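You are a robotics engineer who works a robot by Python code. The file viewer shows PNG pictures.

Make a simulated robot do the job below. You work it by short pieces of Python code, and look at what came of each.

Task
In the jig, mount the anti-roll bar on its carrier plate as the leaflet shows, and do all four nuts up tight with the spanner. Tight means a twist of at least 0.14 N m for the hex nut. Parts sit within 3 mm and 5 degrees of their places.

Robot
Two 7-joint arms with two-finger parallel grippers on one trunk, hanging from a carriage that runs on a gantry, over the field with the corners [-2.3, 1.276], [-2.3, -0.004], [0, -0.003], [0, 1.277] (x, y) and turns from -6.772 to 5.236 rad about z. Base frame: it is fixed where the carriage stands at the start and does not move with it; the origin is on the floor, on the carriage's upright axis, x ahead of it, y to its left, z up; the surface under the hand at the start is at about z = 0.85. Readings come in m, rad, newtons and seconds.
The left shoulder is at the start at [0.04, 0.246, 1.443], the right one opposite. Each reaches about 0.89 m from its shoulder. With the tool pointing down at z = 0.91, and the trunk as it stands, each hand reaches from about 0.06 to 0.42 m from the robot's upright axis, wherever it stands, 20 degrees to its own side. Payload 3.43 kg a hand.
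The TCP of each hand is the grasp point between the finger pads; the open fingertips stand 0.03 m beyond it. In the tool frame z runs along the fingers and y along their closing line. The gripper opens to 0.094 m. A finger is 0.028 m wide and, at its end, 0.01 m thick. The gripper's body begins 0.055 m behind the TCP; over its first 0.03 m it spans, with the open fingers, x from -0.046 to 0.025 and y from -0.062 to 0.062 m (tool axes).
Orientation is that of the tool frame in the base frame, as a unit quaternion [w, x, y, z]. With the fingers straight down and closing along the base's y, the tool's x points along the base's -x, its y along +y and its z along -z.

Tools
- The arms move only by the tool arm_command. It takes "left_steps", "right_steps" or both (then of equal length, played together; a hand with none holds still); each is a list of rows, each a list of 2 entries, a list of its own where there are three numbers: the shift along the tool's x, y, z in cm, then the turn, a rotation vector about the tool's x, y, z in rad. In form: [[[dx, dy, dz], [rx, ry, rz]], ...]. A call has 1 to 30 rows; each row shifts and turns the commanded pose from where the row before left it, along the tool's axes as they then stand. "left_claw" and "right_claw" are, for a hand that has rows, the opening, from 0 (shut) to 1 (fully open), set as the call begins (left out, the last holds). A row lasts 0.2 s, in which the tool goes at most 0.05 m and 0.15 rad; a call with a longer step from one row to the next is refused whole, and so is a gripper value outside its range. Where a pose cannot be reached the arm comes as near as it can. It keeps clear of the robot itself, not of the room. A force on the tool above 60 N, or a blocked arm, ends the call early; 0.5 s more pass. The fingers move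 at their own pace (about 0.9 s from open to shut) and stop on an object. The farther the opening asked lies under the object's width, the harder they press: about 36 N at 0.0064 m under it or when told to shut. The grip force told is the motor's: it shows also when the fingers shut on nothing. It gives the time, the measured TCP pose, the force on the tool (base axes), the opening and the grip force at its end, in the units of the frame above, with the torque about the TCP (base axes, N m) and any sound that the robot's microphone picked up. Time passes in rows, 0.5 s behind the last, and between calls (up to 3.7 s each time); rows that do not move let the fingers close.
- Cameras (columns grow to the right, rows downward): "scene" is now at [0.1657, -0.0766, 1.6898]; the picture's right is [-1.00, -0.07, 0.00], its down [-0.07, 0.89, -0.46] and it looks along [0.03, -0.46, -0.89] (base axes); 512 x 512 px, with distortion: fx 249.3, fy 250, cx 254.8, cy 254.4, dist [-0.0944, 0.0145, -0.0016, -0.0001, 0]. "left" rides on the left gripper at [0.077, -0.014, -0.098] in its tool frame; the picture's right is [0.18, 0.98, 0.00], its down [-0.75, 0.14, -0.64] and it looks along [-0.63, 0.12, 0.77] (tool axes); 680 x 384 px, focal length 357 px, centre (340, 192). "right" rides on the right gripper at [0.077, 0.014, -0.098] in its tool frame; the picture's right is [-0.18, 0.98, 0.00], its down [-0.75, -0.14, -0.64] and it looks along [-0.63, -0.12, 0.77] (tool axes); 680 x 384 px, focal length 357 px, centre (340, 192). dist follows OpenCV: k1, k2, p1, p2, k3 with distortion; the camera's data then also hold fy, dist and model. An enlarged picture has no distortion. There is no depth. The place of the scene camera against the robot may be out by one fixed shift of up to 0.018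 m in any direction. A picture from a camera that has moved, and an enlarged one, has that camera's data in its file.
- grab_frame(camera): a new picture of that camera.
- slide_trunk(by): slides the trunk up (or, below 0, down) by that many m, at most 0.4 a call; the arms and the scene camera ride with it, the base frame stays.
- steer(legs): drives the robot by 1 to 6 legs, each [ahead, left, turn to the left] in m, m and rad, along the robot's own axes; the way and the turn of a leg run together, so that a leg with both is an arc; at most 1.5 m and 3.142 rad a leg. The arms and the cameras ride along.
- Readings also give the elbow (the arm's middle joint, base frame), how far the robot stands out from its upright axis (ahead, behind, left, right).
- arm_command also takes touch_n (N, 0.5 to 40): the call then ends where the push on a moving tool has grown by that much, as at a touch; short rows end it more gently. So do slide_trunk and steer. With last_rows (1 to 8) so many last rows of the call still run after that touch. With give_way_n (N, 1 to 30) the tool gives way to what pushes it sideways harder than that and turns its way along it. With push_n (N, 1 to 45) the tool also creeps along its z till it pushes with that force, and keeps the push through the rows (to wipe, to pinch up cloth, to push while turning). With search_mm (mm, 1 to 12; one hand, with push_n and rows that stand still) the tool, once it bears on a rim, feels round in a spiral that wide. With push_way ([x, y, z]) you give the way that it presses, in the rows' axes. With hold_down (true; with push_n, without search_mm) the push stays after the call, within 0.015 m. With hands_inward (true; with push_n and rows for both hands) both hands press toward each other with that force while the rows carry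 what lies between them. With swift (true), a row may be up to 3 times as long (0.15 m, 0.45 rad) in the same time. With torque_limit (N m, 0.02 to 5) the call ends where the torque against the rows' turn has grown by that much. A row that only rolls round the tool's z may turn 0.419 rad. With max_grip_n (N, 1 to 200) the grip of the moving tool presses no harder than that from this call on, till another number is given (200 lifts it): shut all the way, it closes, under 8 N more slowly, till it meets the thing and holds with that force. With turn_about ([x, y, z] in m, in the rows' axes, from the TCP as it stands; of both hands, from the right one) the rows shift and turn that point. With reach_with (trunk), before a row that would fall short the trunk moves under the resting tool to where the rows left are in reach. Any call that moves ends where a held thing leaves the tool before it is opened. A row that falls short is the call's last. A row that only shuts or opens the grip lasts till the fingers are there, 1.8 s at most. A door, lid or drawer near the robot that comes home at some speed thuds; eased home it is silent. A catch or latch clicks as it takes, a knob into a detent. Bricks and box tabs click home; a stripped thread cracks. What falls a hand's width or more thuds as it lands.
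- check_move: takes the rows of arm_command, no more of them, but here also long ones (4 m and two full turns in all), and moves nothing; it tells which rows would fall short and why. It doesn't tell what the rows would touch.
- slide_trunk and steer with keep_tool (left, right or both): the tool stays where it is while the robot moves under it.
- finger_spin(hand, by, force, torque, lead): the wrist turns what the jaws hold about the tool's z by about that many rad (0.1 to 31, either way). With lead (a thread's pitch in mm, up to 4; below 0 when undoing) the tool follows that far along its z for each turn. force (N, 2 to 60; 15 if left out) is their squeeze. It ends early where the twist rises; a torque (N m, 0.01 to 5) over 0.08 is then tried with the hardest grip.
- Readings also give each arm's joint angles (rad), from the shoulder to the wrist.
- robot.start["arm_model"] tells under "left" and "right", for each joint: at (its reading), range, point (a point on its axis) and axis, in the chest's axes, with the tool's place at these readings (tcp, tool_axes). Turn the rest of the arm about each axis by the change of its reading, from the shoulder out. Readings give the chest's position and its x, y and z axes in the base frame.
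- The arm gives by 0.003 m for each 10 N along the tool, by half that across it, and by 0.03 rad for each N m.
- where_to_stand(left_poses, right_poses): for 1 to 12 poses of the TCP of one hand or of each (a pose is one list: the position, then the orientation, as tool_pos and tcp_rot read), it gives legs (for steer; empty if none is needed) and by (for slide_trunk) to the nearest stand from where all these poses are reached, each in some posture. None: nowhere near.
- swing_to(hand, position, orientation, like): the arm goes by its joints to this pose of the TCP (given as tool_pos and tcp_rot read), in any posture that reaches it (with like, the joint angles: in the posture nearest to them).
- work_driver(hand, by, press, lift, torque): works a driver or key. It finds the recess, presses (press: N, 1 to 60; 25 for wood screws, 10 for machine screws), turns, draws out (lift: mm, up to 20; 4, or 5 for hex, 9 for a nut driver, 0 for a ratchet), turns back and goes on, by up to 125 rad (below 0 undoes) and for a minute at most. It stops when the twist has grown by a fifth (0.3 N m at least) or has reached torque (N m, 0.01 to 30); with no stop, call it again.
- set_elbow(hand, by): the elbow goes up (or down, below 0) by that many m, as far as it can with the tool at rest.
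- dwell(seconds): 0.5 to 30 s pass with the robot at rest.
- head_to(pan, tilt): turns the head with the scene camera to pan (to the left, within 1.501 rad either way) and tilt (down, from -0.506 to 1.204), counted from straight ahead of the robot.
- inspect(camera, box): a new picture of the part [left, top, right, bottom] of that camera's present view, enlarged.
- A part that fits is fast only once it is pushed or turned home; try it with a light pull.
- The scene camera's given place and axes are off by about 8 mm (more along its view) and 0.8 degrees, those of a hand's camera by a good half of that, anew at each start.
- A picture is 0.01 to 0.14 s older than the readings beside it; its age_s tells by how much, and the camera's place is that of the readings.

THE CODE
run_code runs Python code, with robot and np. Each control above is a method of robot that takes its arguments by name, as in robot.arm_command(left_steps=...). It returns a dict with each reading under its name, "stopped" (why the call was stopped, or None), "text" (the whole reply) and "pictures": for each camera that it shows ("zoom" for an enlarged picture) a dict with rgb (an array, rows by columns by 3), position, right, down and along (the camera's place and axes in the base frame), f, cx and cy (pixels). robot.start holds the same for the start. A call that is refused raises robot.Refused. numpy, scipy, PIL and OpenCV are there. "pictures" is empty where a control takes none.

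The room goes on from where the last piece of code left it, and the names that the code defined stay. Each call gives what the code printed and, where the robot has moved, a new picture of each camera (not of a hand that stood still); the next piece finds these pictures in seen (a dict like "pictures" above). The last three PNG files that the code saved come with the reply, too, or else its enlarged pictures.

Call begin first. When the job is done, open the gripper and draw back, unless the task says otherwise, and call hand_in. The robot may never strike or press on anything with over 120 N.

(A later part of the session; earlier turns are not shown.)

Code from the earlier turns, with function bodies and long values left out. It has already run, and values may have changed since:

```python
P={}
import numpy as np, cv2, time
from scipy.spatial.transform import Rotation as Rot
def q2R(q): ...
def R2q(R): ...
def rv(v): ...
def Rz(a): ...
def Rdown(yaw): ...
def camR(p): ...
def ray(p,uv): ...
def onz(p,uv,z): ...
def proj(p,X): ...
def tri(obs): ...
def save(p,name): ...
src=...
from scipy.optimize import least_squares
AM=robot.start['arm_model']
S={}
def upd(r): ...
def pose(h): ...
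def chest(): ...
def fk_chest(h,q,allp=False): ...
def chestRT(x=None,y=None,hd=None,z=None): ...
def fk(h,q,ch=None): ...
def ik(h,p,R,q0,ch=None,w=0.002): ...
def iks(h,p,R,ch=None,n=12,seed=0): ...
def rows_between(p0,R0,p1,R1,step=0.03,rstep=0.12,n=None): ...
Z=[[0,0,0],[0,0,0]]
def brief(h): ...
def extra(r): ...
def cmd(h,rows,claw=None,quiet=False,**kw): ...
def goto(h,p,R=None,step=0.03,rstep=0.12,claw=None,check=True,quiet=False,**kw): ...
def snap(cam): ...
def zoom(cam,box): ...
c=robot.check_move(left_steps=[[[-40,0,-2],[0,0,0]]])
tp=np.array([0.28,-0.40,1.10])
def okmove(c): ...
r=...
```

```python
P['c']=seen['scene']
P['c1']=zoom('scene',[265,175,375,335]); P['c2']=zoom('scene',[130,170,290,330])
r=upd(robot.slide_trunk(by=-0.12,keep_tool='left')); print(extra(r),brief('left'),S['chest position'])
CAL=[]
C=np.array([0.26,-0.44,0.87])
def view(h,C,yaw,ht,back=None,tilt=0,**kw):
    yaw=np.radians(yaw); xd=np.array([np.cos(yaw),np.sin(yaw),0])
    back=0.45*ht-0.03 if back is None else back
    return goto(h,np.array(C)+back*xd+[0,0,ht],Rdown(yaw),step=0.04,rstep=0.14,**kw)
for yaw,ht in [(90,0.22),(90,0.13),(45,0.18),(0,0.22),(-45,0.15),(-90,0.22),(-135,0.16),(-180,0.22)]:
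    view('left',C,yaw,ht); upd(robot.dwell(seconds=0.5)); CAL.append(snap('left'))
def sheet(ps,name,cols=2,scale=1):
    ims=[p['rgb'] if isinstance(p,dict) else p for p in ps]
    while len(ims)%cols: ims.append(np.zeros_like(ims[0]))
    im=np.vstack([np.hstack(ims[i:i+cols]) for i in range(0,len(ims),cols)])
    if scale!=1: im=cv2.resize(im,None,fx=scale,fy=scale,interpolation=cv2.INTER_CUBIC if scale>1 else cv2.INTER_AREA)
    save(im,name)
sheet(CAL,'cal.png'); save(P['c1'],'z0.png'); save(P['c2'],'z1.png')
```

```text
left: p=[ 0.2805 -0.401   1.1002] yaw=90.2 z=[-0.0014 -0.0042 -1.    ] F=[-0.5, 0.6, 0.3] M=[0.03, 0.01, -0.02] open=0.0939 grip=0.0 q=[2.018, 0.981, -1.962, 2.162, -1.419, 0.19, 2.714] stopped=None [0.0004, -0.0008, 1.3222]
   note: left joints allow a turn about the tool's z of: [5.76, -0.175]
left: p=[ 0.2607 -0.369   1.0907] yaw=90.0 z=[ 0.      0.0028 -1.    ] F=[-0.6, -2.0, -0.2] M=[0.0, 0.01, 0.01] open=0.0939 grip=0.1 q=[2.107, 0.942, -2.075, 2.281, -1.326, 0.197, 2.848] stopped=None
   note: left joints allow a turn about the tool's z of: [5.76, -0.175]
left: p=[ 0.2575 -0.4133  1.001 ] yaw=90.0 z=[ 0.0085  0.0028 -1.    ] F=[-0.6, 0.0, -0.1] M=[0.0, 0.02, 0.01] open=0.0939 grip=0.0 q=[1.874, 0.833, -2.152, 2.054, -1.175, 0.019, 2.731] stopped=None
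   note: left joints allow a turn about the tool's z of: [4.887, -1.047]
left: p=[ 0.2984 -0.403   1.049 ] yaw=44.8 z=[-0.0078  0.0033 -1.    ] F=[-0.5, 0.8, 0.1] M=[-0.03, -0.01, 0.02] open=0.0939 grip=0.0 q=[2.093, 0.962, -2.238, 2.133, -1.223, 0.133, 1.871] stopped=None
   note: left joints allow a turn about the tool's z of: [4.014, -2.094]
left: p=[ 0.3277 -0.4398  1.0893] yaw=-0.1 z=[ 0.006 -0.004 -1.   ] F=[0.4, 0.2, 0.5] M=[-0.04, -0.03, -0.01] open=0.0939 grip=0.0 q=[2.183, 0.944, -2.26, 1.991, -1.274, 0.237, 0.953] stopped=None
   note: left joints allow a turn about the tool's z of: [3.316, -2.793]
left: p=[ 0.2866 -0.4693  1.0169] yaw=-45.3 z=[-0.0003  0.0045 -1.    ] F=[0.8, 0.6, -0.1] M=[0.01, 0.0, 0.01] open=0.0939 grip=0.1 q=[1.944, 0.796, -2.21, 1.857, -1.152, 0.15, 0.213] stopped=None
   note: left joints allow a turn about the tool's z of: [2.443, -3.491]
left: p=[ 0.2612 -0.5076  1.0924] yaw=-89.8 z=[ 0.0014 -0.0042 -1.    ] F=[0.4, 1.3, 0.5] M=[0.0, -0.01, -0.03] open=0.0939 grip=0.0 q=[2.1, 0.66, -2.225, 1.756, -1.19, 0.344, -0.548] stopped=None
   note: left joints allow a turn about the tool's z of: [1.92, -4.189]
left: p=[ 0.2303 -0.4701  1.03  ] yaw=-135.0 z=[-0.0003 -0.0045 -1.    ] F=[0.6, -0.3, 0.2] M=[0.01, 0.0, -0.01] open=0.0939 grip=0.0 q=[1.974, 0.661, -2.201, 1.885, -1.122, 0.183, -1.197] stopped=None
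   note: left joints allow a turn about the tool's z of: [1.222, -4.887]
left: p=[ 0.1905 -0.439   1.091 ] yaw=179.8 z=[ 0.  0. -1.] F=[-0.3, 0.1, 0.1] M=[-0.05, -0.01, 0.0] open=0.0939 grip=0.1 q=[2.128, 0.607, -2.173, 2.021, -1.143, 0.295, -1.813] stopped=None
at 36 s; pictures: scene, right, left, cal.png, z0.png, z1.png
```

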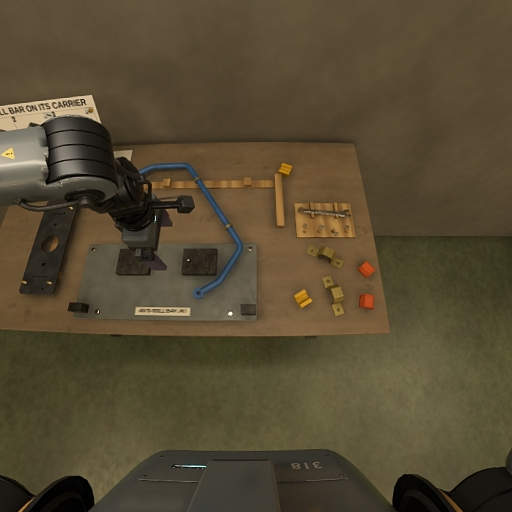

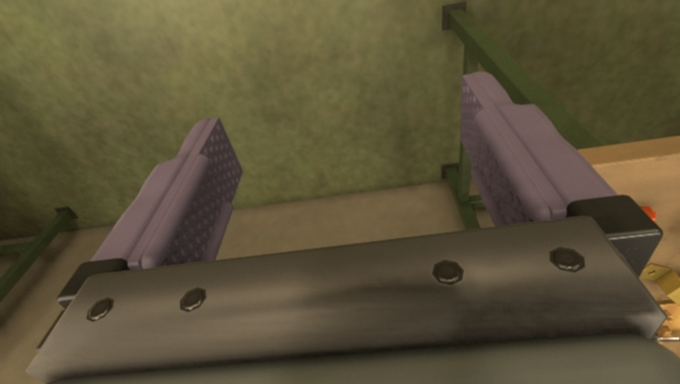

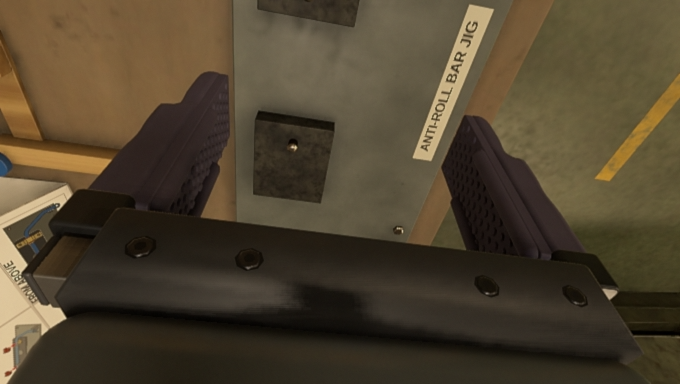

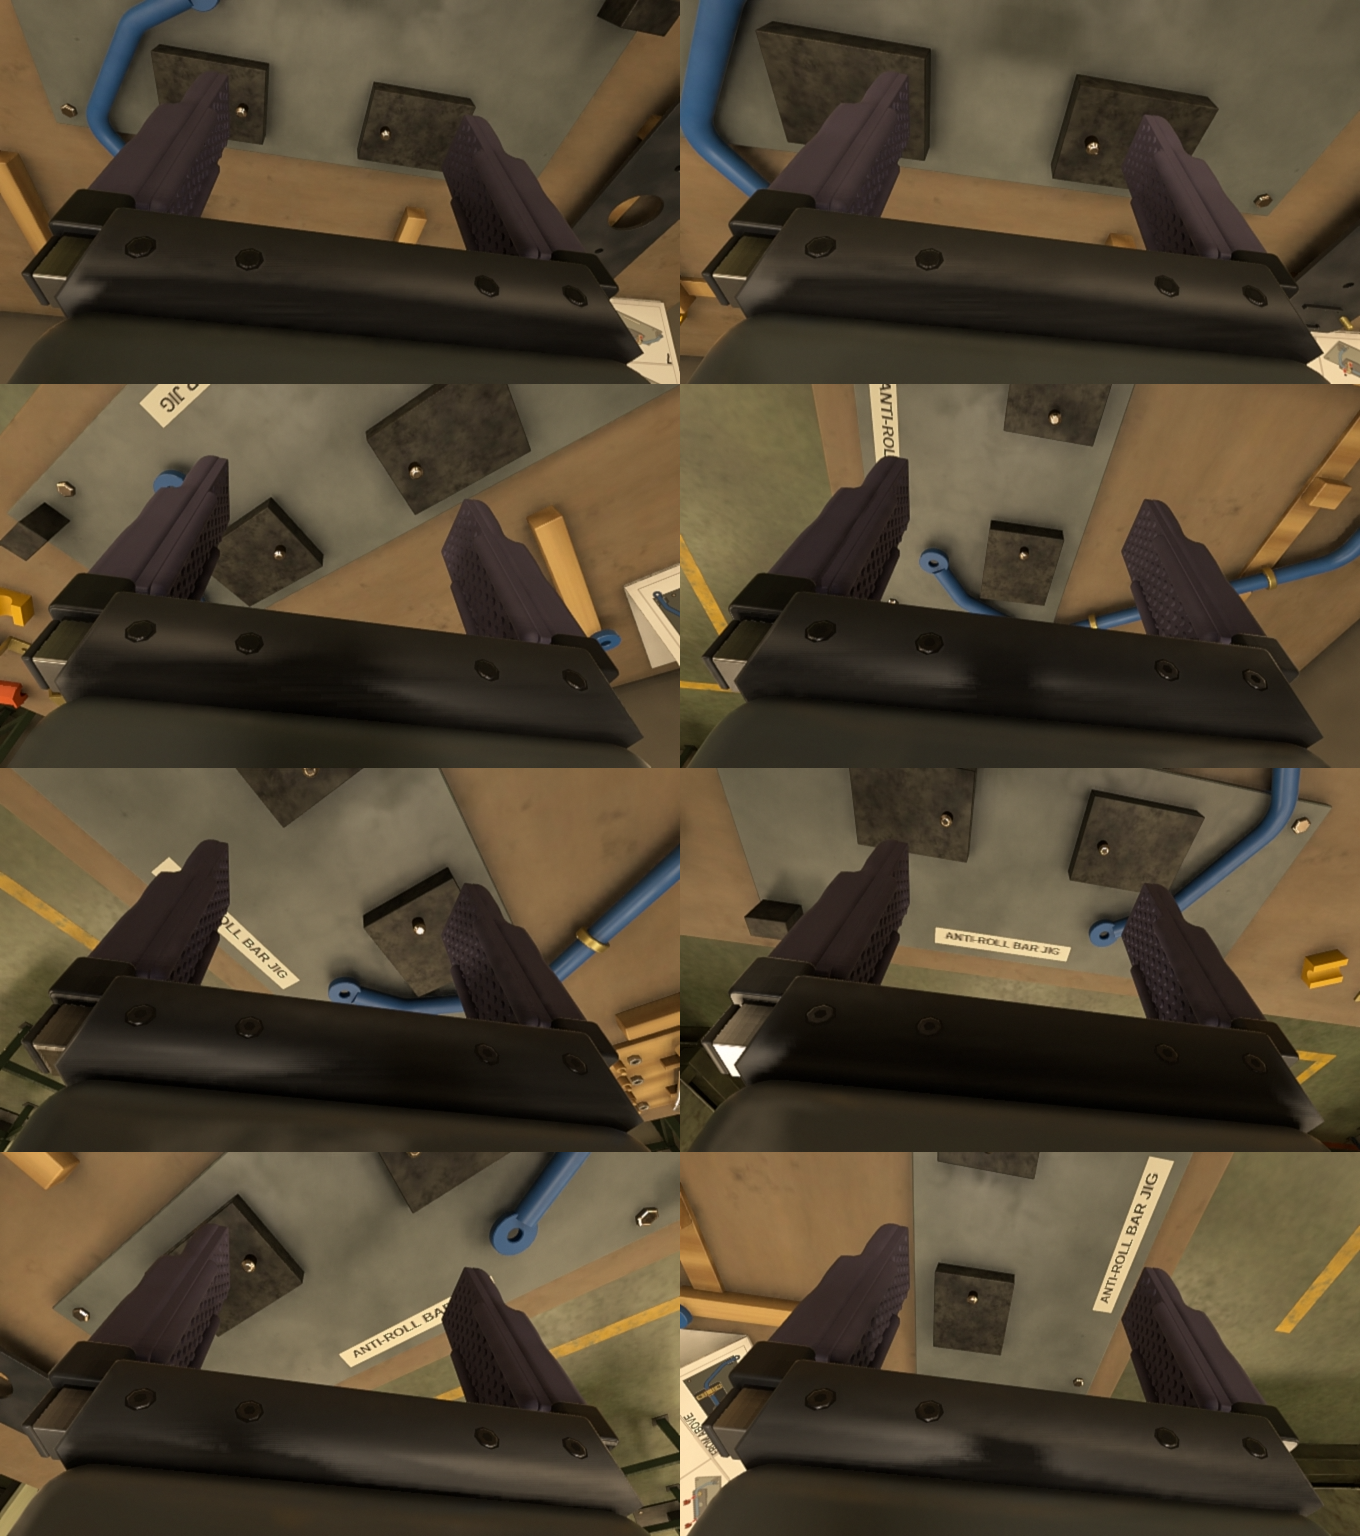

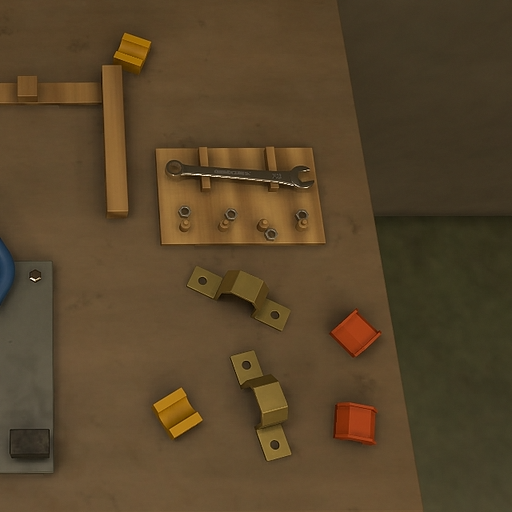

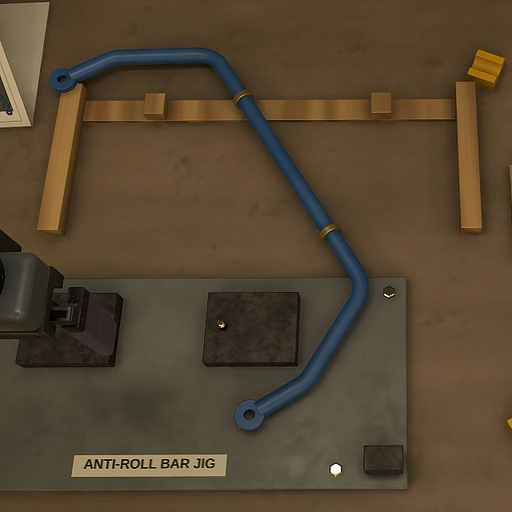

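```python
for p in CAL:
    t,R=p['tool']; print(R.T@(p['position']-t), Rot.from_matrix(R.T@camR(p)).as_rotvec(), p['f'],p['cx'],p['cy'],p['age_s'], list(p.keys()) if p is CAL[0] else '')
def rectify(p,z,x0,x1,y0,y1,res=0.0005):
    # top-down picture: columns run towards -x, rows towards +y (as the scene camera sees it)
    xs=np.arange(x1,x0,-res); ys=np.arange(y0,y1,res); X,Y=np.meshgrid(xs,ys)
    uv=proj(p,np.c_[X.ravel(),Y.ravel(),np.full(X.size,z)]).astype(np.float32).reshape(X.shape+(2,))
    return cv2.remap(p['rgb'],uv[...,0],uv[...,1],cv2.INTER_CUBIC)
print(tri([(CAL[0],(385,133)),(CAL[2],(415,86)),(CAL[3],(374,34)),(CAL[5],(266,52)),(CAL[7],(293,146))]))
print(tri([(CAL[0],(242,111)),(CAL[2],(279,168)),(CAL[3],(343,169)),(CAL[5],(423,81)),(CAL[4],(418,160))]))
sheet([rectify(p,0.885,0.08,0.44,-0.56,-0.30,0.0008) for p in CAL],'rect.png',cols=3)
```

```text
[ 0.0755 -0.0142 -0.0987] [-0.5788 -0.4802  1.3241] 356.6 340.0 192.0 0.045 ['position', 'right', 'down', 'along', 'f', 'cx', 'cy', 'age_s', 'rgb', 'tool', 'hand']
[ 0.0757 -0.0138 -0.0986] [-0.5803 -0.4809  1.3264] 356.6 340.0 192.0 0.04 
[ 0.0784 -0.0137 -0.0982] [-0.5823 -0.4832  1.3268] 356.6 340.0 192.0 0.032 
[ 0.0791 -0.0123 -0.0985] [-0.5817 -0.4829  1.3234] 356.6 340.0 192.0 0.024 
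[ 0.078  -0.0159 -0.0995] [-0.5806 -0.4785  1.3227] 356.6 340.0 192.0 0.05 
[ 0.0783 -0.0148 -0.0992] [-0.5808 -0.4815  1.3237] 356.6 340.0 192.0 0.042 
[ 0.0768 -0.0159 -0.0993] [-0.5795 -0.4815  1.3264] 356.6 340.0 192.0 0.052 
[ 0.0763 -0.0155 -0.0976] [-0.5802 -0.481   1.3252] 356.6 340.0 192.0 0.027 
(array([ 0.3233, -0.4687,  0.8714]), [0.002671221623008217, 0.002345229977243149, 0.002922764822001585, 0.0030049300544608974, 0.0036575801628584456])
(array([ 0.1793, -0.4709,  0.8728]), [0.0034856366372008176, 0.0016619006750962274, 0.001330842232672108, 0.0031693682872616378, 0.0026484961909014866])
at 36 s; pictures: rect.png
```

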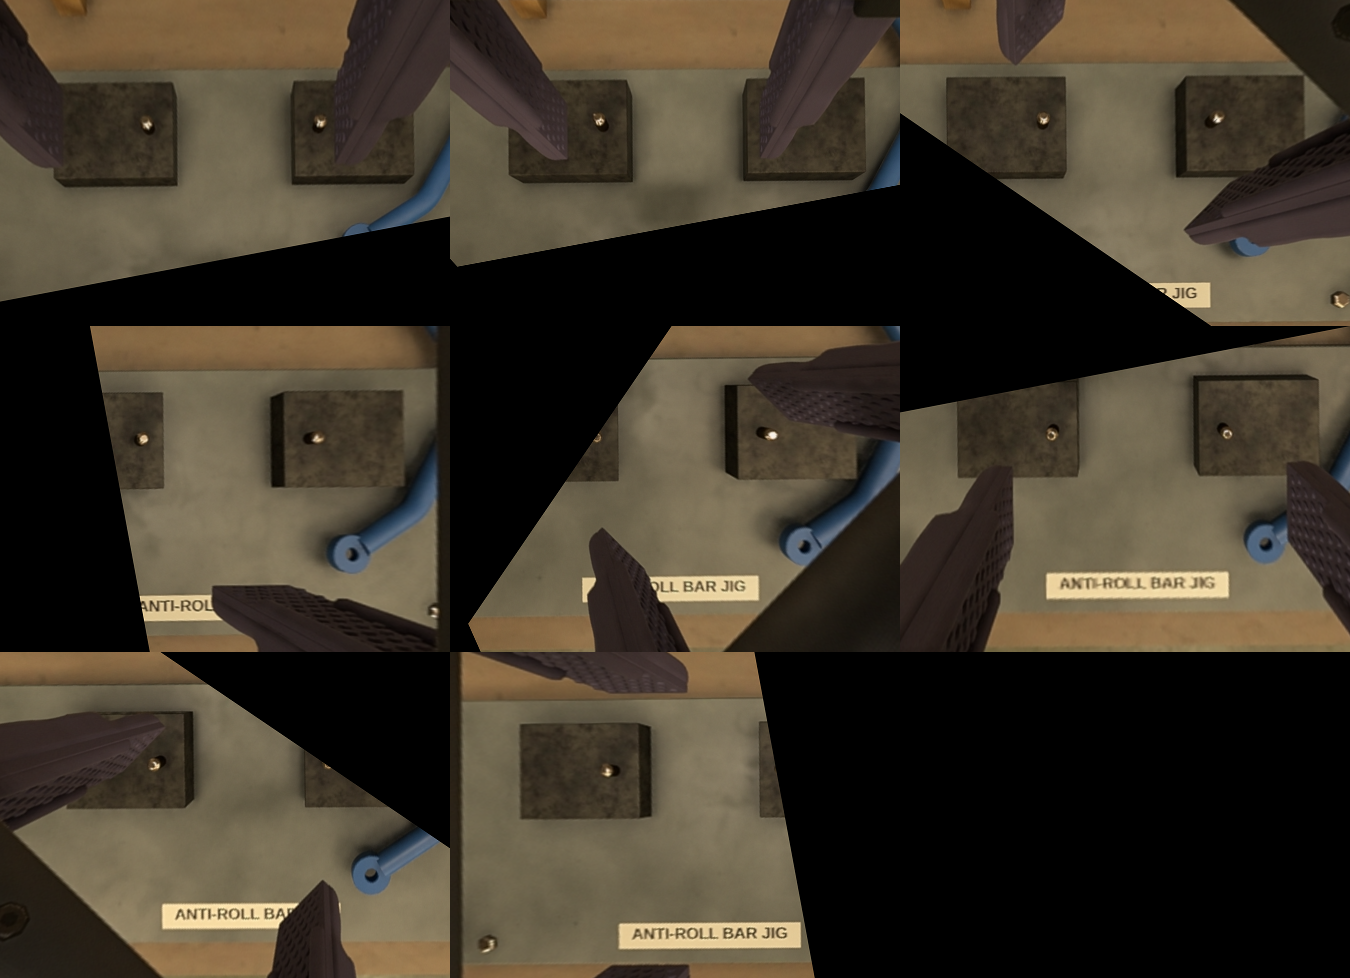

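```python
obs={ # name: {view:(u,v)}
 'LiF':{0:(372,91),1:(394,85),2:(366,49),5:(287,94),6:(303,124),7:(334,132),4:(284,59),3:(324,47)},
 'LiB':{0:(358,158),1:(371,177),2:(415,130),3:(413,62),7:(256,120),6:(237,50)},
 'LoB':{2:(530,66),7:(253,193)},
 'LoF':{0:(473,107),1:(537,108),7:(322,203),6:(220,184)},
 'RiF':{0:(266,72),1:(247,60),2:(270,123),3:(309,146),4:(364,155),5:(389,110),6:(413,60),7:(354,26)},
 'RiB':{0:(262,143),2:(321,181),3:(383,156),4:(450,110),5:(412,32)},
 'RoF':{0:(152,53),1:(76,31),3:(300,210),4:(420,229)},
 'lab_RF':{2:(139,18),4:(289,222),5:(387,193),7:(492,9)},
 'lab_RB':{2:(163,43),4:(299,211),5:(391,179),7:(469,5)},
 'lab_LF':{5:(255,174),6:(348,215),7:(431,160)},
 'lab_LB':{5:(255,159),6:(339,205),7:(413,158),4:(169,89)},
}
M0=np.mean([p['tool'][1].T@(p['position']-p['tool'][0]) for p in CAL],0)
RM0=Rot.from_matrix([p['tool'][1].T@camR(p) for p in CAL]).mean().as_matrix()
def corr(p,x,mode):
    q=dict(p)
    if mode=='cam': R=camR(p); o=np.array(p['position'])
    else: t,Rt=p['tool']; R=Rt@RM0; o=t+Rt@M0
    U,_,Vt=np.linalg.svd(R); R=U@Vt
    o=o+R@x[:3]; R=R@rv(x[3:6])
    q['position']=o; q['right'],q['down'],q['along']=R.T
    if len(x)>6: q['f']=p['f']*(1+x[6])
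    return q
def ba(views,obs,mode,nx=6,x0=None):
    names=list(obs); x0=np.zeros(nx) if x0 is None else x0
    X0=np.array([tri([(corr(views[i],x0,mode),uv) for i,uv in obs[n].items()])[0] for n in names])
    byv={}
    for k,n in enumerate(names):
        for i,uv in obs[n].items(): byv.setdefault(i,[]).append((k,uv))
    byv={i:(np.array([a for a,b in l]),np.array([b for a,b in l],float)) for i,l in byv.items()}
    def f(v):
        X=v[nx:].reshape(-1,3); return np.concatenate([(proj(corr(views[i],v[:nx],mode),X[k])-uv).ravel() for i,(k,uv) in byv.items()])
    s=least_squares(f,np.r_[x0,X0.ravel()],loss='soft_l1',f_scale=0.7,x_scale=0.001)
    return s.x[:nx],dict(zip(names,s.x[nx:].reshape(-1,3))),s.fun
for mode in('cam','tool'):
    x,X,res=ba(CAL,obs,mode); print(mode,x,np.sqrt(np.mean(res**2)))
    for n in X: print('  ',n,X[n])
```

```text
cam [ 0.0036 -0.0477  0.0603 -0.0099 -0.027   0.0226] 1.5471103077424486
   LiF [ 0.3006 -0.4308  0.7981]
   LiB [ 0.2994 -0.5084  0.7988]
   LoB [ 0.3979 -0.5114  0.7973]
   LoF [ 0.3976 -0.432   0.8009]
   RiF [ 0.2014 -0.4289  0.7978]
   RiB [ 0.1997 -0.5041  0.8004]
   RoF [ 0.1034 -0.4259  0.8012]
   lab_RF [ 0.1737 -0.3117  0.7809]
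   lab_RB [ 0.174  -0.3329  0.7801]
   lab_LF [ 0.3349 -0.314   0.779 ]
   lab_LB [ 0.3332 -0.3367  0.7809]
tool [ 0.002  -0.0795  0.0971 -0.0112 -0.0201  0.0151] 1.561564583333077
   LiF [ 0.2995 -0.4295  0.7482]
   LiB [ 0.2991 -0.5074  0.7496]
   LoB [ 0.3976 -0.5087  0.7498]
   LoF [ 0.3976 -0.4294  0.7511]
   RiF [ 0.2004 -0.4288  0.7481]
   RiB [ 0.1995 -0.5041  0.7512]
   RoF [ 0.1022 -0.4261  0.7526]
   lab_RF [ 0.1717 -0.3114  0.732 ]
   lab_RB [ 0.1721 -0.3329  0.7319]
   lab_LF [ 0.3341 -0.3112  0.7281]
   lab_LB [ 0.3319 -0.3345  0.7318]
at 36 s; pictures: none, as the robot has not moved
```

```python
def extra(r):
    keys=('time','left_','right_','trunk travel','robot x','stands out','chest ','head pan','left joints allow','right joints allow')
    return ' | '.join(l for l in r['text'].split('\n') if l.strip() and not l.startswith(keys))
def look_pose(C,yaw,d,pitch=0,roll=0,uv=(335,110)):
    R=Rdown(np.radians(yaw))@rv([0,np.radians(pitch),0])@rv([np.radians(roll),0,0])
    v=RM0@np.array([(uv[0]-340)/356.6,(uv[1]-192)/356.6,1]); v/=np.linalg.norm(v)
    return np.array(C)-R@(M0+v*d),R
C=np.array([0.25,-0.41,0.865])
for yaw,d,pit,rol in [(-180,0.30,25,0),(-135,0.28,20,20),(-90,0.28,28,0),(-90,0.28,10,-25),(-45,0.3,-15,0),(0,0.30,25,15),(45,0.28,10,-22),(90,0.28,30,0),(90,0.30,15,22)]:
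    p_,R_=look_pose(C,yaw,d,pit,rol)
    try:
        goto('left',p_,R_,step=0.04,rstep=0.14); upd(robot.dwell(seconds=0.5)); CAL.append(snap('left'))
    except RuntimeError as e: print(yaw,e)
sheet(CAL[8:],'cal.png',cols=2)
```

```text
left: p=[ 0.2692 -0.4195  1.041 ] yaw=179.6 z=[-0.4273 -0.0006 -0.9041] F=[-0.6, -0.1, 0.4] M=[-0.02, 0.01, 0.0] open=0.0939 grip=0.0 q=[1.983, 1.154, -2.189, 2.042, -0.944, 0.325, -2.246] stopped=None
left: p=[ 0.2212 -0.3719  1.0161] yaw=-134.8 z=[ 0.0126 -0.4693 -0.883 ] F=[0.5, -0.3, -0.2] M=[0.02, -0.01, 0.04] open=0.0939 grip=0.0 q=[1.861, 0.827, -2.162, 2.484, -1.187, -0.654, -0.733] stopped=None
left: p=[ 0.2532 -0.3832  1.0213] yaw=-90.0 z=[ 0.0027 -0.4718 -0.8817] F=[-0.7, -0.1, 0.8] M=[-0.01, 0.02, 0.0] open=0.0939 grip=0.1 q=[1.864, 1.023, -2.143, 2.468, -1.134, -0.63, -0.246] stopped=None
left: p=[ 0.3205 -0.4343  1.0054] yaw=-90.2 z=[-0.4253 -0.1522 -0.8922] F=[0.1, -0.3, -0.5] M=[-0.03, 0.01, 0.01] open=0.0939 grip=0.1 q=[1.864, 1.293, -2.154, 1.993, -0.866, 0.199, -0.92] stopped=None
left: p=[ 0.3217 -0.4752  1.013 ] yaw=-45.1 z=[-0.1808  0.1802 -0.9669] F=[0.3, -0.5, 0.4] M=[0.02, -0.01, 0.02] open=0.0939 grip=0.0 q=[1.803, 0.871, -2.079, 1.606, -1.258, 0.396, -0.079] stopped=None
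left: p=[ 0.2327 -0.4459  1.0377] yaw=0.5 z=[ 0.4056  0.2637 -0.8752] F=[0.6, -0.4, -0.8] M=[0.01, -0.01, 0.02] open=0.0939 grip=0.1 q=[1.991, 0.23, -2.372, 1.674, -1.37, 0.489, 1.243] stopped=None
left: p=[ 0.2237 -0.3511  1.0111] yaw=44.8 z=[ 0.3741 -0.1494 -0.9153] F=[0.3, -0.6, -0.2] M=[-0.01, -0.01, 0.0] open=0.0939 grip=0.0 q=[1.969, 0.365, -2.262, 2.302, -1.339, -0.117, 2.566] stopped=None
left: p=[ 0.247  -0.4451  1.0181] yaw=90.2 z=[-0.0025  0.5015 -0.8652] F=[0.5, 0.7, -0.1] M=[-0.01, 0.01, -0.01] open=0.0939 grip=0.0 q=[1.876, 0.443, -2.321, 1.491, -1.328, 0.75, 2.423] stopped=None
left: p=[ 0.3057 -0.3951  1.0341] yaw=90.3 z=[-0.3758  0.2349 -0.8964] F=[0.0, 0.5, 0.7] M=[0.02, 0.03, 0.0] open=0.0939 grip=0.1 q=[1.958, 1.093, -2.199, 1.902, -1.148, 0.525, 2.417] stopped=None
at 55 s; pictures: scene, left, cal.png
```

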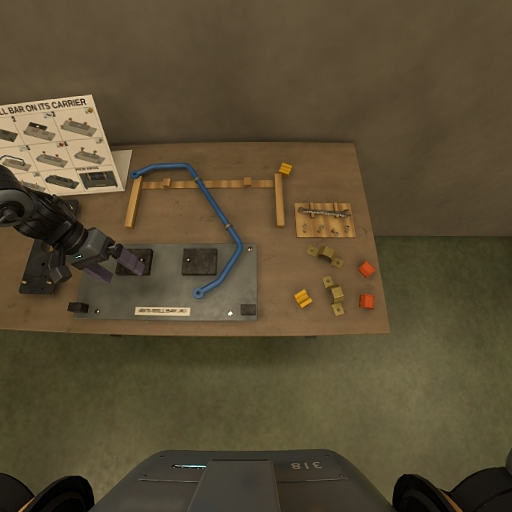

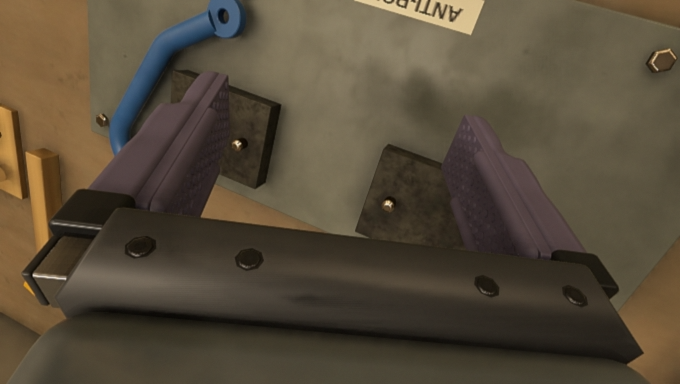

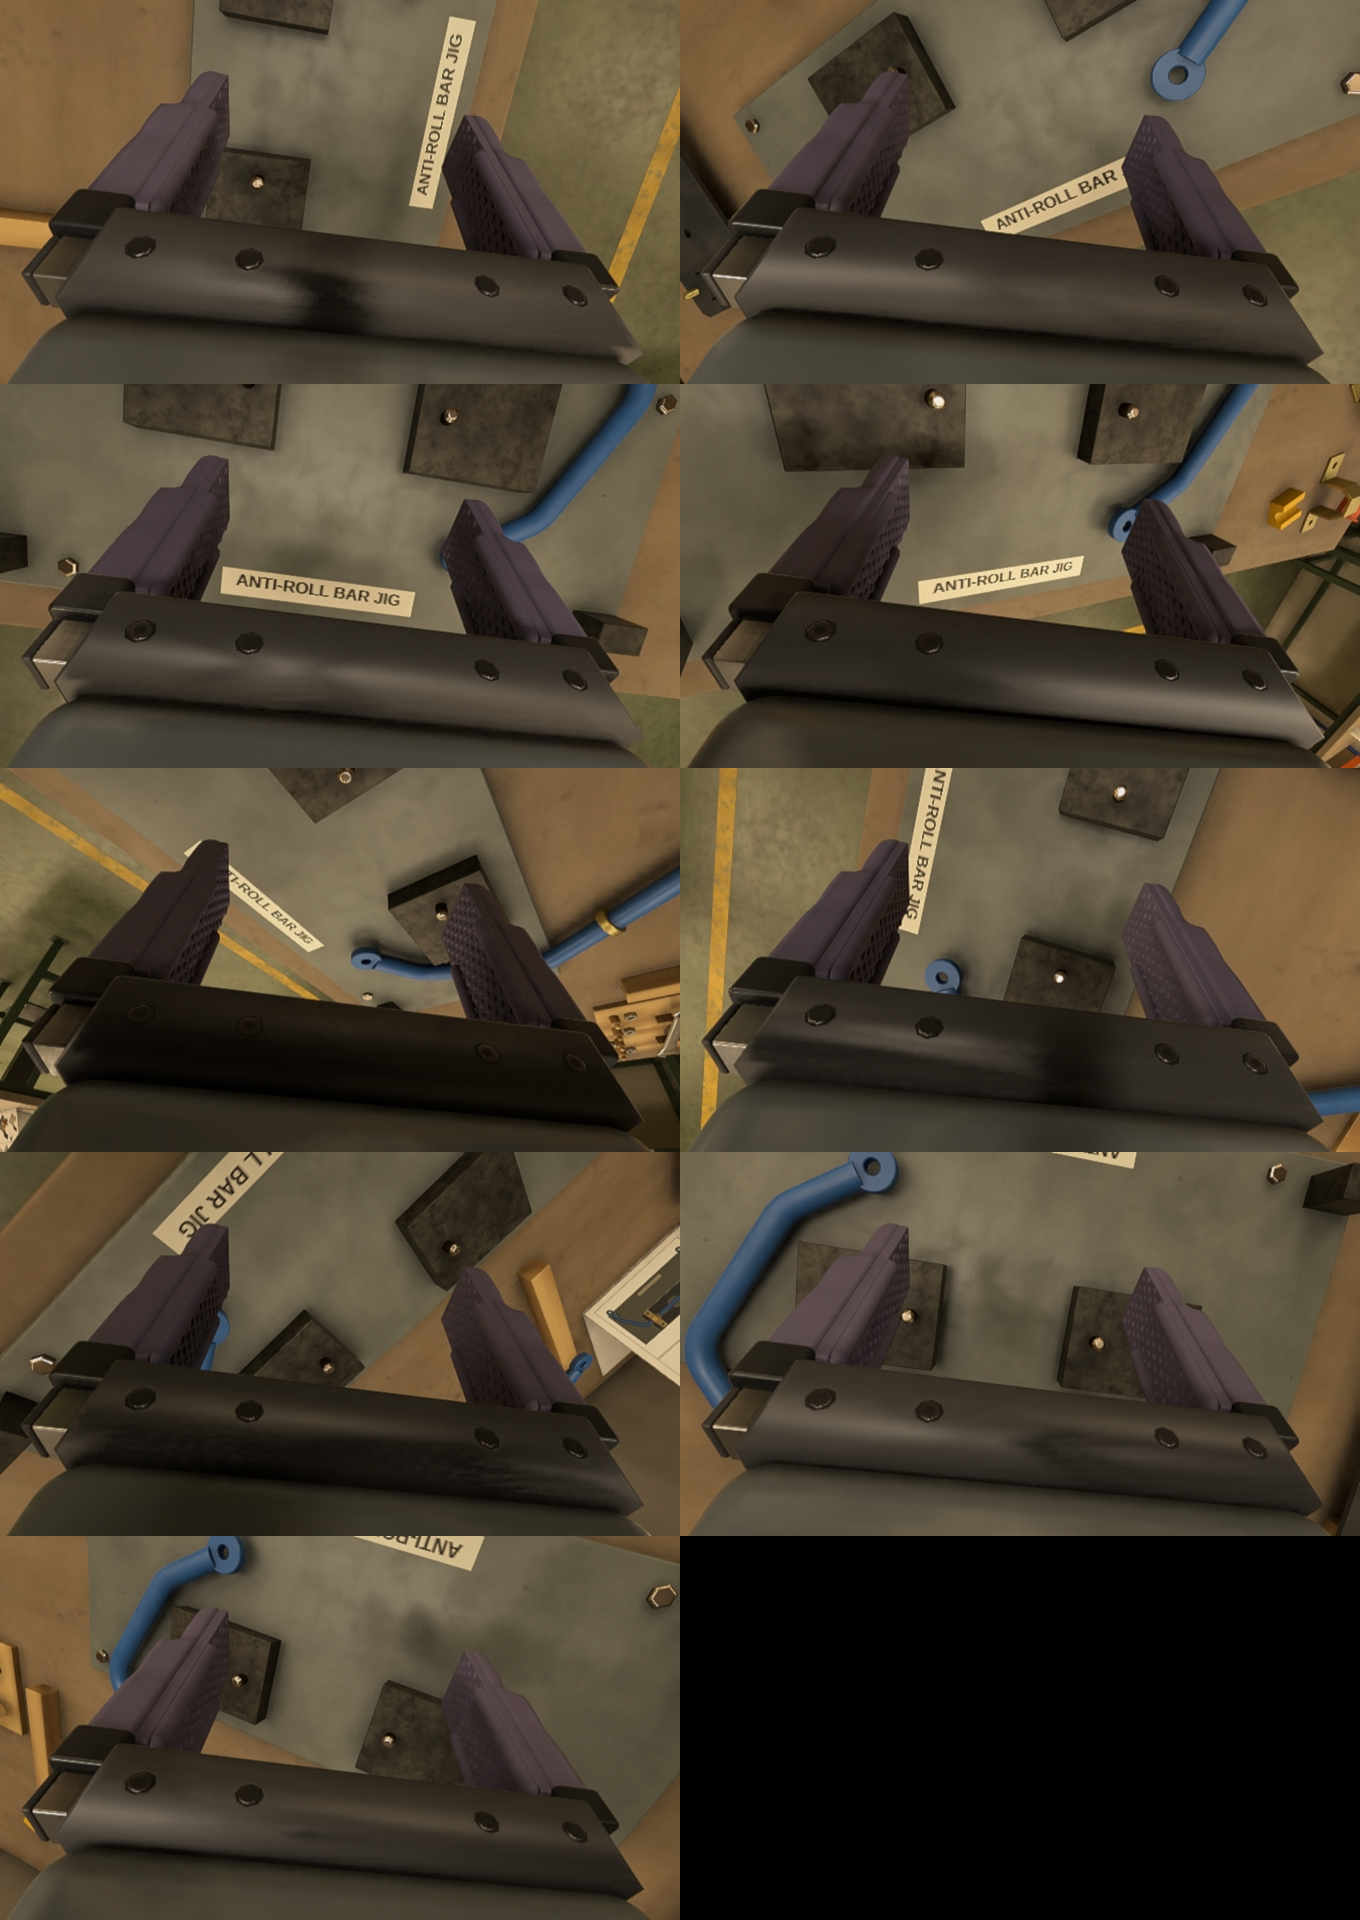

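```python
GM=np.ones((384,680),np.uint8)*255
cv2.fillPoly(GM,[np.array([(0,384),(45,330),(22,270),(50,215),(70,190),(92,186),(155,103),(180,100),(203,70),(230,70),(232,140),(222,175),(203,212),(466,245),(450,205),(440,165),(465,113),(488,116),(505,152),(527,160),(583,250),(603,255),(622,295),(645,355),(680,384)])],0)
GM=cv2.erode(GM,np.ones((7,7),np.uint8))
def patch(p,X,half,res,mask=None):
    n=int(round(half/res)); a=np.arange(-n,n+1)*res; A,B=np.meshgrid(a,a)
    uv=proj(p,np.c_[X[0]+A.ravel(),X[1]+B.ravel(),np.full(A.size,X[2])]).astype(np.float32).reshape(A.shape+(2,))
    g=cv2.cvtColor(p['rgb'],cv2.COLOR_RGB2GRAY).astype(np.float32)
    im=cv2.remap(g,uv[...,0],uv[...,1],cv2.INTER_CUBIC)
    m=cv2.remap(mask if mask is not None else np.full(g.shape,255,np.uint8),uv[...,0],uv[...,1],cv2.INTER_NEAREST)>0
    return im,m
def hp(im,res): return cv2.GaussianBlur(im,(0,0),0.0006/res)-cv2.GaussianBlur(im,(0,0),0.004/res)
def match(views,pts,x,mode,search=0.008,half=0.010,res=0.0004,thr=0.7,mask=None):
    out={}; vs=[corr(p,x,mode) for p in views]
    for k,X in enumerate(pts):
        cand=[]
        for i,p in enumerate(vs):
            im,m=patch(p,X,half+0.002,res,mask)
            if m.all():
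                o=p['position']-X; cand.append((o[2]/np.linalg.norm(o)**3,i))
        if len(cand)<3: continue
        ref=max(cand)[1]; n=int(round(half/res)); ns=int(round(search/res))
        T=hp(patch(vs[ref],X,half+search,res)[0],res)[ns:ns+2*n+1,ns:ns+2*n+1]
        o={ref:tuple(proj(vs[ref],X)[0])}
        for _,i in cand:
            if i==ref: continue
            I=hp(patch(vs[i],X,half+search,res)[0],res); c=cv2.matchTemplate(I,T,cv2.TM_CCOEFF_NORMED)
            a,b=np.unravel_index(c.argmax(),c.shape)
            if c[a,b]<thr or not(0<a<c.shape[0]-1 and 0<b<c.shape[1]-1): continue
            da=0.5*(c[a-1,b]-c[a+1,b])/(c[a-1,b]-2*c[a,b]+c[a+1,b]); db=0.5*(c[a,b-1]-c[a,b+1])/(c[a,b-1]-2*c[a,b]+c[a,b+1])
            o[i]=tuple(proj(vs[i],np.array(X)+[(b+db-ns)*res,(a+da-ns)*res,0])[0])
        if len(o)>=3: out[k]=o
    return out
o2={k:dict(v) for k,v in obs.items()}
o2['lab_RF'].update({8:(475,21),10:(411,232),11:(401,192),12:(311,183),13:(216,165)}); o2['lab_LF'].update({8:(432,208),10:(220,204),11:(239,220),9:(311,232)})
o2['lab_LB'].update({8:(409,206),10:(222,183),11:(238,198),15:(453,15),16:(471,34)}); o2['lab_RB'].update({8:(451,16),10:(415,208),11:(403,172),12:(323,176),14:(178,102)})
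o2['LiF'].update({8:(310,160),9:(275,108),10:(273,65),11:(284,83),12:(316,55),13:(379,50),14:(395,69),15:(392,138),16:(384,150)})
x,X,res=ba(CAL,o2,'cam'); print(x,np.sqrt(np.mean(res**2)))
for n in X: print('  ',n,X[n])
zb=np.mean([X[n][2] for n in X if n[0] in 'LR']); zl=np.mean([X[n][2] for n in X if n[0]=='l'])
for it in range(2):
    pts=[(xx,-0.323,zl) for xx in np.arange(0.176,0.335,0.0155)]+[(xx,yy,zb) for xx in(0.118,0.138,0.158,0.345,0.365,0.383) for yy in(-0.445,-0.467,-0.49)]+[(0.185,-0.445,zb),(0.185,-0.492,zb),(0.316,-0.445,zb),(0.316,-0.492,zb)]
    ob=match(CAL,np.array(pts),x,'cam',search=0.005 if it==0 else 0.004,mask=GM)
    print(len(ob),sum(len(v) for v in ob.values()))
    x,X2,res=ba(CAL,ob,'cam',x0=x); print('cam',x,np.sqrt(np.mean(res**2)),np.median(np.abs(res)))
    zl=np.median([X2[k][2] for k in X2 if k<11]); zb=np.median([X2[k][2] for k in X2 if k>=11]); print(zl,zb)
xt,X3,res=ba(CAL,ob,'tool',x0=x); print('tool',xt,np.sqrt(np.mean(res**2)),np.median(np.abs(res)))
x7,X3,res=ba(CAL,ob,'cam',nx=7,x0=np.r_[x,0]); print('cam7',x7,np.sqrt(np.mean(res**2)),np.median(np.abs(res)))
```

```text
[ 0.0018  0.0047 -0.009  -0.0101 -0.0131 -0.0003] 1.9397758658842692
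   LiF [ 0.3004 -0.4296  0.8742]
   LiB [ 0.3025 -0.5093  0.8773]
   LoB [ 0.4046 -0.5099  0.8751]
   LoF [ 0.4012 -0.4276  0.8796]
   RiF [ 0.199  -0.4302  0.8765]
   RiB [ 0.2    -0.5079  0.8793]
   RoF [ 0.0957 -0.4303  0.8786]
   lab_RF [ 0.1673 -0.3121  0.8611]
   lab_RB [ 0.1679 -0.3316  0.8574]
   lab_LF [ 0.3312 -0.3126  0.8626]
   lab_LB [ 0.3322 -0.3315  0.8597]
32 181
cam [-0.0002  0.0033 -0.0055 -0.0155 -0.009   0.0038] 0.6374724991619506 0.29287822533965624
0.8620955815068198 0.8810154816597223
31 176
cam [-0.0002  0.0033 -0.0056 -0.0156 -0.0088  0.0043] 0.6426462056116062 0.31377471460511686
0.8621928582282908 0.8813001359698162
tool [ 0.0004  0.0045 -0.001  -0.0075 -0.0092 -0.0006] 0.6193502235491594 0.33895560641656175
cam7 [-0.0002  0.0033 -0.0063 -0.0153 -0.0089  0.0043  0.0034] 0.6427598339365186 0.3155473728777025
at 55 s; pictures: none, as the robot has not moved
```

```python
def corr(p,x,mode):
    q=dict(p)
    Rc=camR(p); U,_,Vt=np.linalg.svd(Rc); Rc=U@Vt; oc=np.array(p['position'])
    t,Rt=p['tool']; Rr=Rt@RM0; orr=t+Rt@M0
    w={'cam':(0,0),'tool':(1,1),'avg':(.5,.5)}.get(mode,mode)
    o=oc+w[0]*(orr-oc); R=Rc@rv(w[1]*Rot.from_matrix(Rc.T@Rr).as_rotvec())
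    o=o+R@x[:3]; R=R@rv(x[3:6])
    q['position']=o; q['right'],q['down'],q['along']=R.T
    if len(x)>6: q['f']=p['f']*(1+x[6])
    return q
for mode in [(0,0),(.5,0),(1,0),(.5,.5),(1,1),(0,1)]:
    xx,X3,res=ba(CAL,ob,mode,x0=x); print(mode,xx,np.sqrt(np.mean(res**2)).round(3),np.median(np.abs(res)).round(3), X3[5], X3[20] if 20 in X3 else '')
for p in CAL:
    t,R=p['tool']; print((p['position']-(t+R@M0))*1000, Rot.from_matrix(camR(p)@(R@RM0).T).as_rotvec()*1000)
```

```text
(0, 0) [-0.0002  0.0033 -0.0056 -0.0156 -0.0088  0.0043] 0.643 0.314 [ 0.2538 -0.3222  0.8621] [ 0.3454 -0.445   0.8813]
(0.5, 0) [ 0.0004  0.0043 -0.0047 -0.0121 -0.0107  0.0052] 0.484 0.252 [ 0.2535 -0.3221  0.8615] [ 0.3449 -0.4452  0.8813]
(1, 0) [ 0.0014  0.0055 -0.0032 -0.0067 -0.0132  0.005 ] 0.766 0.414 [ 0.2532 -0.3222  0.8606] [ 0.3444 -0.4456  0.8808]
(0.5, 0.5) [-0.0001  0.0038 -0.0033 -0.0122 -0.0085  0.0022] 0.422 0.244 [ 0.2532 -0.3225  0.8616] [ 0.3447 -0.4448  0.8808]
(1, 1) [ 0.0004  0.0045 -0.001  -0.0075 -0.0092 -0.0006] 0.619 0.339 [ 0.2525 -0.3229  0.8609] [ 0.3441 -0.4446  0.8801]
(0, 1) [-0.0014  0.0024 -0.0044 -0.0167 -0.0045 -0.0003] 0.751 0.372 [ 0.2532 -0.3225  0.862 ] [ 0.3454 -0.4444  0.8804]
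[ 0.2925 -1.7462 -0.0486] [1.597  0.8949 0.9299]
[ 0.6905 -1.5658 -0.1174] [ 0.6062 -0.5175 -1.3659]
[ 1.3814  0.2629 -0.4934] [-2.1335  0.9403 -2.2599]
[ 1.8694 -2.22   -0.2049] [0.4738 2.0422 0.8048]
[1.5145 0.476  0.7733] [-1.5753 -0.5705  2.8522]
[ 0.2896 -0.995   0.5513] [ 0.5524 -0.3317  0.9699]
[ 1.2893 -0.6347  0.627 ] [-0.7044  0.1744 -1.6596]
[ 0.9949 -0.9248 -1.0721] [-0.001   0.4152 -0.2535]
[ 0.514   0.5899 -0.1825] [-2.266   0.5007 -2.1438]
[ 0.4134 -1.0805 -0.4351] [-1.8192  0.7996 -1.8087]
[-0.4643  1.3881  0.5716] [ 0.1504 -0.709  -2.3111]
[-1.2713  0.0927  1.2331] [-1.0356 -1.6736 -0.6756]
[1.9401 0.707  0.0182] [-1.2106  0.2938  0.6203]
[ 2.7918 -1.2006 -0.1131] [ 3.6324 -0.2992  1.1308]
[ 0.8728 -0.578   0.0167] [-1.3709  0.4942  1.973 ]
[ 0.4692 -0.131   0.6942] [-1.7265 -0.878   1.884 ]
[ 0.8669 -1.1936  0.6473] [ 1.5859  2.4396 -1.1763]
at 55 s; pictures: none, as the robot has not moved
```

```python
XL,_,_=ba(CAL,ob,'avg',x0=x); print(XL)
def cal(p):
    if p.get('hand')=='left' and not p.get('cal'):
        q=corr(p,XL,'avg'); q['cal']=True
        Rc=camR(p); t,Rt=p['tool']
        # best estimate of the tool pose for this picture
        R0=camR(corr(p,np.zeros(6),'avg')); o0=corr(p,np.zeros(6),'avg')['position']
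        Rt=R0@RM0.T; q['toolbest']=(o0-Rt@M0,Rt)
        return q
    return p
def shot(box=None,h='left'):
    return cal(snap(h) if box is None else zoom(h,box))
goto('left',[0.25,-0.45,1.05],Rdown(np.pi/2))
p0,R0=pose('right'); goto('right',p0+[0.05,0,0.08])
def stand(x=None,y=None,hd=None,z=None,keep='left'):
    b=S['robot x, y, heading']; c=S['chest position']
    kw={'keep_tool':keep} if keep else {}
    if z is not None and abs(z-c[2])>0.005:
        r=upd(robot.slide_trunk(by=float(z-c[2]),**kw)); 
        if extra(r) or r['stopped']: print('slide:',extra(r),r['stopped'])
    dx=0 if x is None else x-c[0]; dy=0 if y is None else y-c[1]
    if abs(dx)+abs(dy)>0.004:
        v=Rz(-b[2])@[dx,dy,0]; r=upd(robot.steer(legs=[[float(v[0]),float(v[1]),0]],**kw))
        if extra(r) or r['stopped']: print('steer:',extra(r),r['stopped'])
    if hd is not None and abs(np.radians(hd)-b[2])>0.01:
        r=upd(robot.steer(legs=[[0,0,float(np.radians(hd)-S['robot x, y, heading'][2])]],**kw))
        if extra(r) or r['stopped']: print('turn:',extra(r),r['stopped'])
    print('stand',S['robot x, y, heading'],S['chest position'])
stand(hd=-112,z=1.25)
print(brief('left')); print(brief('right'))
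```

```text
[-0.0001  0.0038 -0.0033 -0.0122 -0.0085  0.0022]
left: p=[ 0.25   -0.4505  1.0504] yaw=90.0 z=[ 0.  0. -1.] F=[0.1, 0.5, 0.0] M=[-0.05, -0.03, 0.03] open=0.0939 grip=0.0 q=[1.983, 0.771, -2.128, 1.962, -1.222, 0.175, 2.704] stopped=None
right: p=[-0.5973 -0.0533  1.1572] yaw=90.3 z=[-0.0028 -0.     -1.    ] F=[-0.1, 0.2, 0.1] M=[0.01, 0.01, 0.01] open=0.0939 grip=0.0 q=[2.192, 0.45, 1.272, 2.224, 1.211, 0.426, 1.874] stopped=None
turn: cut short: leg 1 None
stand [0.0017, -0.0005, -1.872] [0.0, -0.0005, 1.2521]
left: p=[ 0.2494 -0.4495  1.05  ] yaw=89.7 z=[-0.0042  0.0043 -1.    ] F=[-0.5, -0.9, 0.9] M=[0.02, -0.03, -0.02] open=0.0939 grip=0.0 q=[2.438, 1.251, -2.342, 2.244, -1.47, 0.237, 2.773] stopped=None
right: p=[-0.5849  0.1302  1.0891] yaw=72.7 z=[ 0.  0. -1.] F=[0.2, -0.4, 0.4] M=[0.01, -0.04, 0.01] open=0.0939 grip=0.0 q=[2.197, 0.45, 1.279, 2.224, 1.201, 0.426, 1.873] stopped=None
at 62 s; pictures: scene, right, left
```

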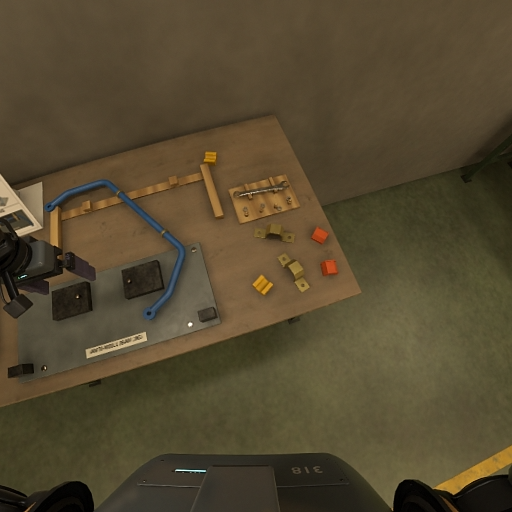

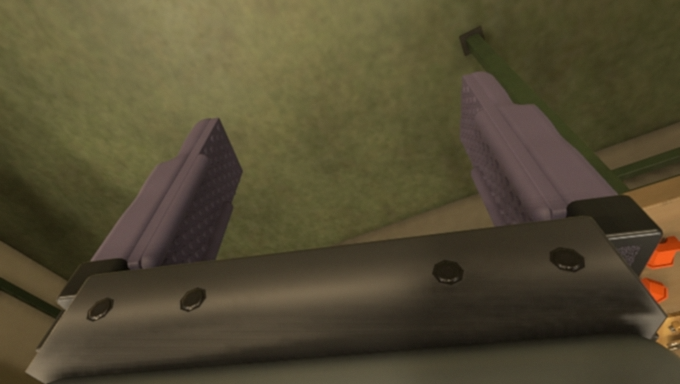

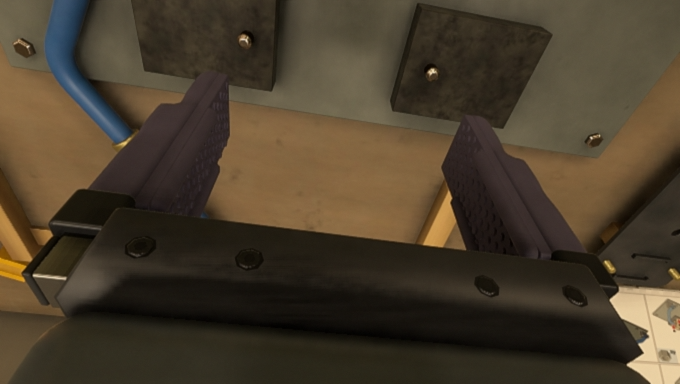

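```python
CMD={}
def rebase(h='left'):
    p=cal(snap(h)) if h=='left' else None
    CMD[h]=p['toolbest'] if p else pose(h)
def apply_rows(p,R,rows):
    p=np.array(p,float);R=R.copy()
    for d,w in rows: p=p+R@np.array(d)/100; R=R@rv(w)
    return p,R
def dev(h='left'):
    p,R=pose(h); return f"dev mm={((p-CMD[h][0])*1000).round(1)} mrad={(Rot.from_matrix(R@CMD[h][1].T).as_rotvec()*1000).round(0)}"
def go(p,R=None,h='left',step=0.03,rstep=0.12,claw=None,check=True,quiet=False,tail=0,**kw):
    p0,R0=CMD[h]; R=R0 if R is None else R
    rows=rows_between(p0,R0,np.array(p,float),R,step,rstep)+[Z]*tail
    for i in range(0,len(rows),30):
        if check:
            c=robot.check_move(**{h+'_steps':rows[i:i+30]})
            if not okmove(c): raise RuntimeError('check_move: '+c['text'])
        r=cmd(h,rows[i:i+30],claw,quiet=True,**kw)
        if r['stopped']: rebase(h); break
        CMD[h]=apply_rows(*CMD[h],rows[i:i+30])
    if not quiet: print(brief(h),dev(h))
    return r
rebase()
robot.head_to(pan=0.6,tilt=1.1)
BV=[]
for C,yaw,d,pit in [((0.16,-0.63,0.87),90,0.36,15),((0.25,-0.74,0.87),60,0.33,10),((0.16,-0.63,0.87),30,0.36,20),((0.12,-0.52,0.87),-30,0.33,15),((0.16,-0.62,0.87),-60,0.34,10)]:
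    p_,R_=look_pose(C,yaw,d,pit,0,uv=(335,120))
    try:
        go(p_,R_,step=0.04,rstep=0.14,tail=1); BV.append(shot())
    except RuntimeError as e: print(yaw,e)
sheet(BV,'cal.png',cols=2)
```

```text
left: p=[ 0.1458 -0.5969  1.1041] yaw=90.0 z=[ 0.0014  0.2594 -0.9658] F=[0.2, 0.1, 0.3] M=[-0.01, 0.0, 0.0] open=0.0939 grip=0.1 q=[2.204, 0.513, -2.428, 1.349, -1.4, 0.85, 2.454] stopped=None dev mm=[-1.8 -0.  -0. ] mrad=[ 1. -1. -0.]
60 check_move: left hand would fall short: row 4 (row 4: joint 3, 5 at its end (1 is at the shoulder); short by 0.011 m and 0.035 rad; another posture of the arm reaches the last pose; with reach_with the robot looks for a place from which the rows are in reach)
left: p=[ 0.1636 -0.6115  1.1051] yaw=29.7 z=[ 0.2918  0.1608 -0.9429] F=[-0.8, -0.7, 0.0] M=[-0.01, -0.02, 0.01] open=0.0939 grip=0.1 q=[2.217, 0.326, -2.58, 1.316, -1.436, 0.768, 1.403] stopped=None dev mm=[-1.1  1.4 -1. ] mrad=[-9.  6. -7.]
left: p=[ 0.1483 -0.5234  1.075 ] yaw=-29.8 z=[ 0.2212 -0.1328 -0.9661] F=[-0.3, -0.2, -0.3] M=[-0.01, -0.02, -0.02] open=0.0939 grip=0.1 q=[2.402, 0.592, -2.436, 2.019, -1.23, 0.316, 0.956] stopped=None dev mm=[0.4 0.9 0. ] mrad=[-4.  3.  3.]
left: p=[ 0.1915 -0.6565  1.081 ] yaw=-60.0 z=[ 0.0883 -0.1499 -0.9848] F=[-1.1, -0.3, -0.1] M=[0.02, -0.01, 0.03] open=0.0939 grip=0.0 q=[2.224, 0.693, -2.374, 1.517, -1.241, 0.33, -0.038] stopped=None dev mm=[-1.6 -1.1 -0.4] mrad=[ 0. -1.  1.]
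at 71 s; pictures: scene, left, cal.png
```

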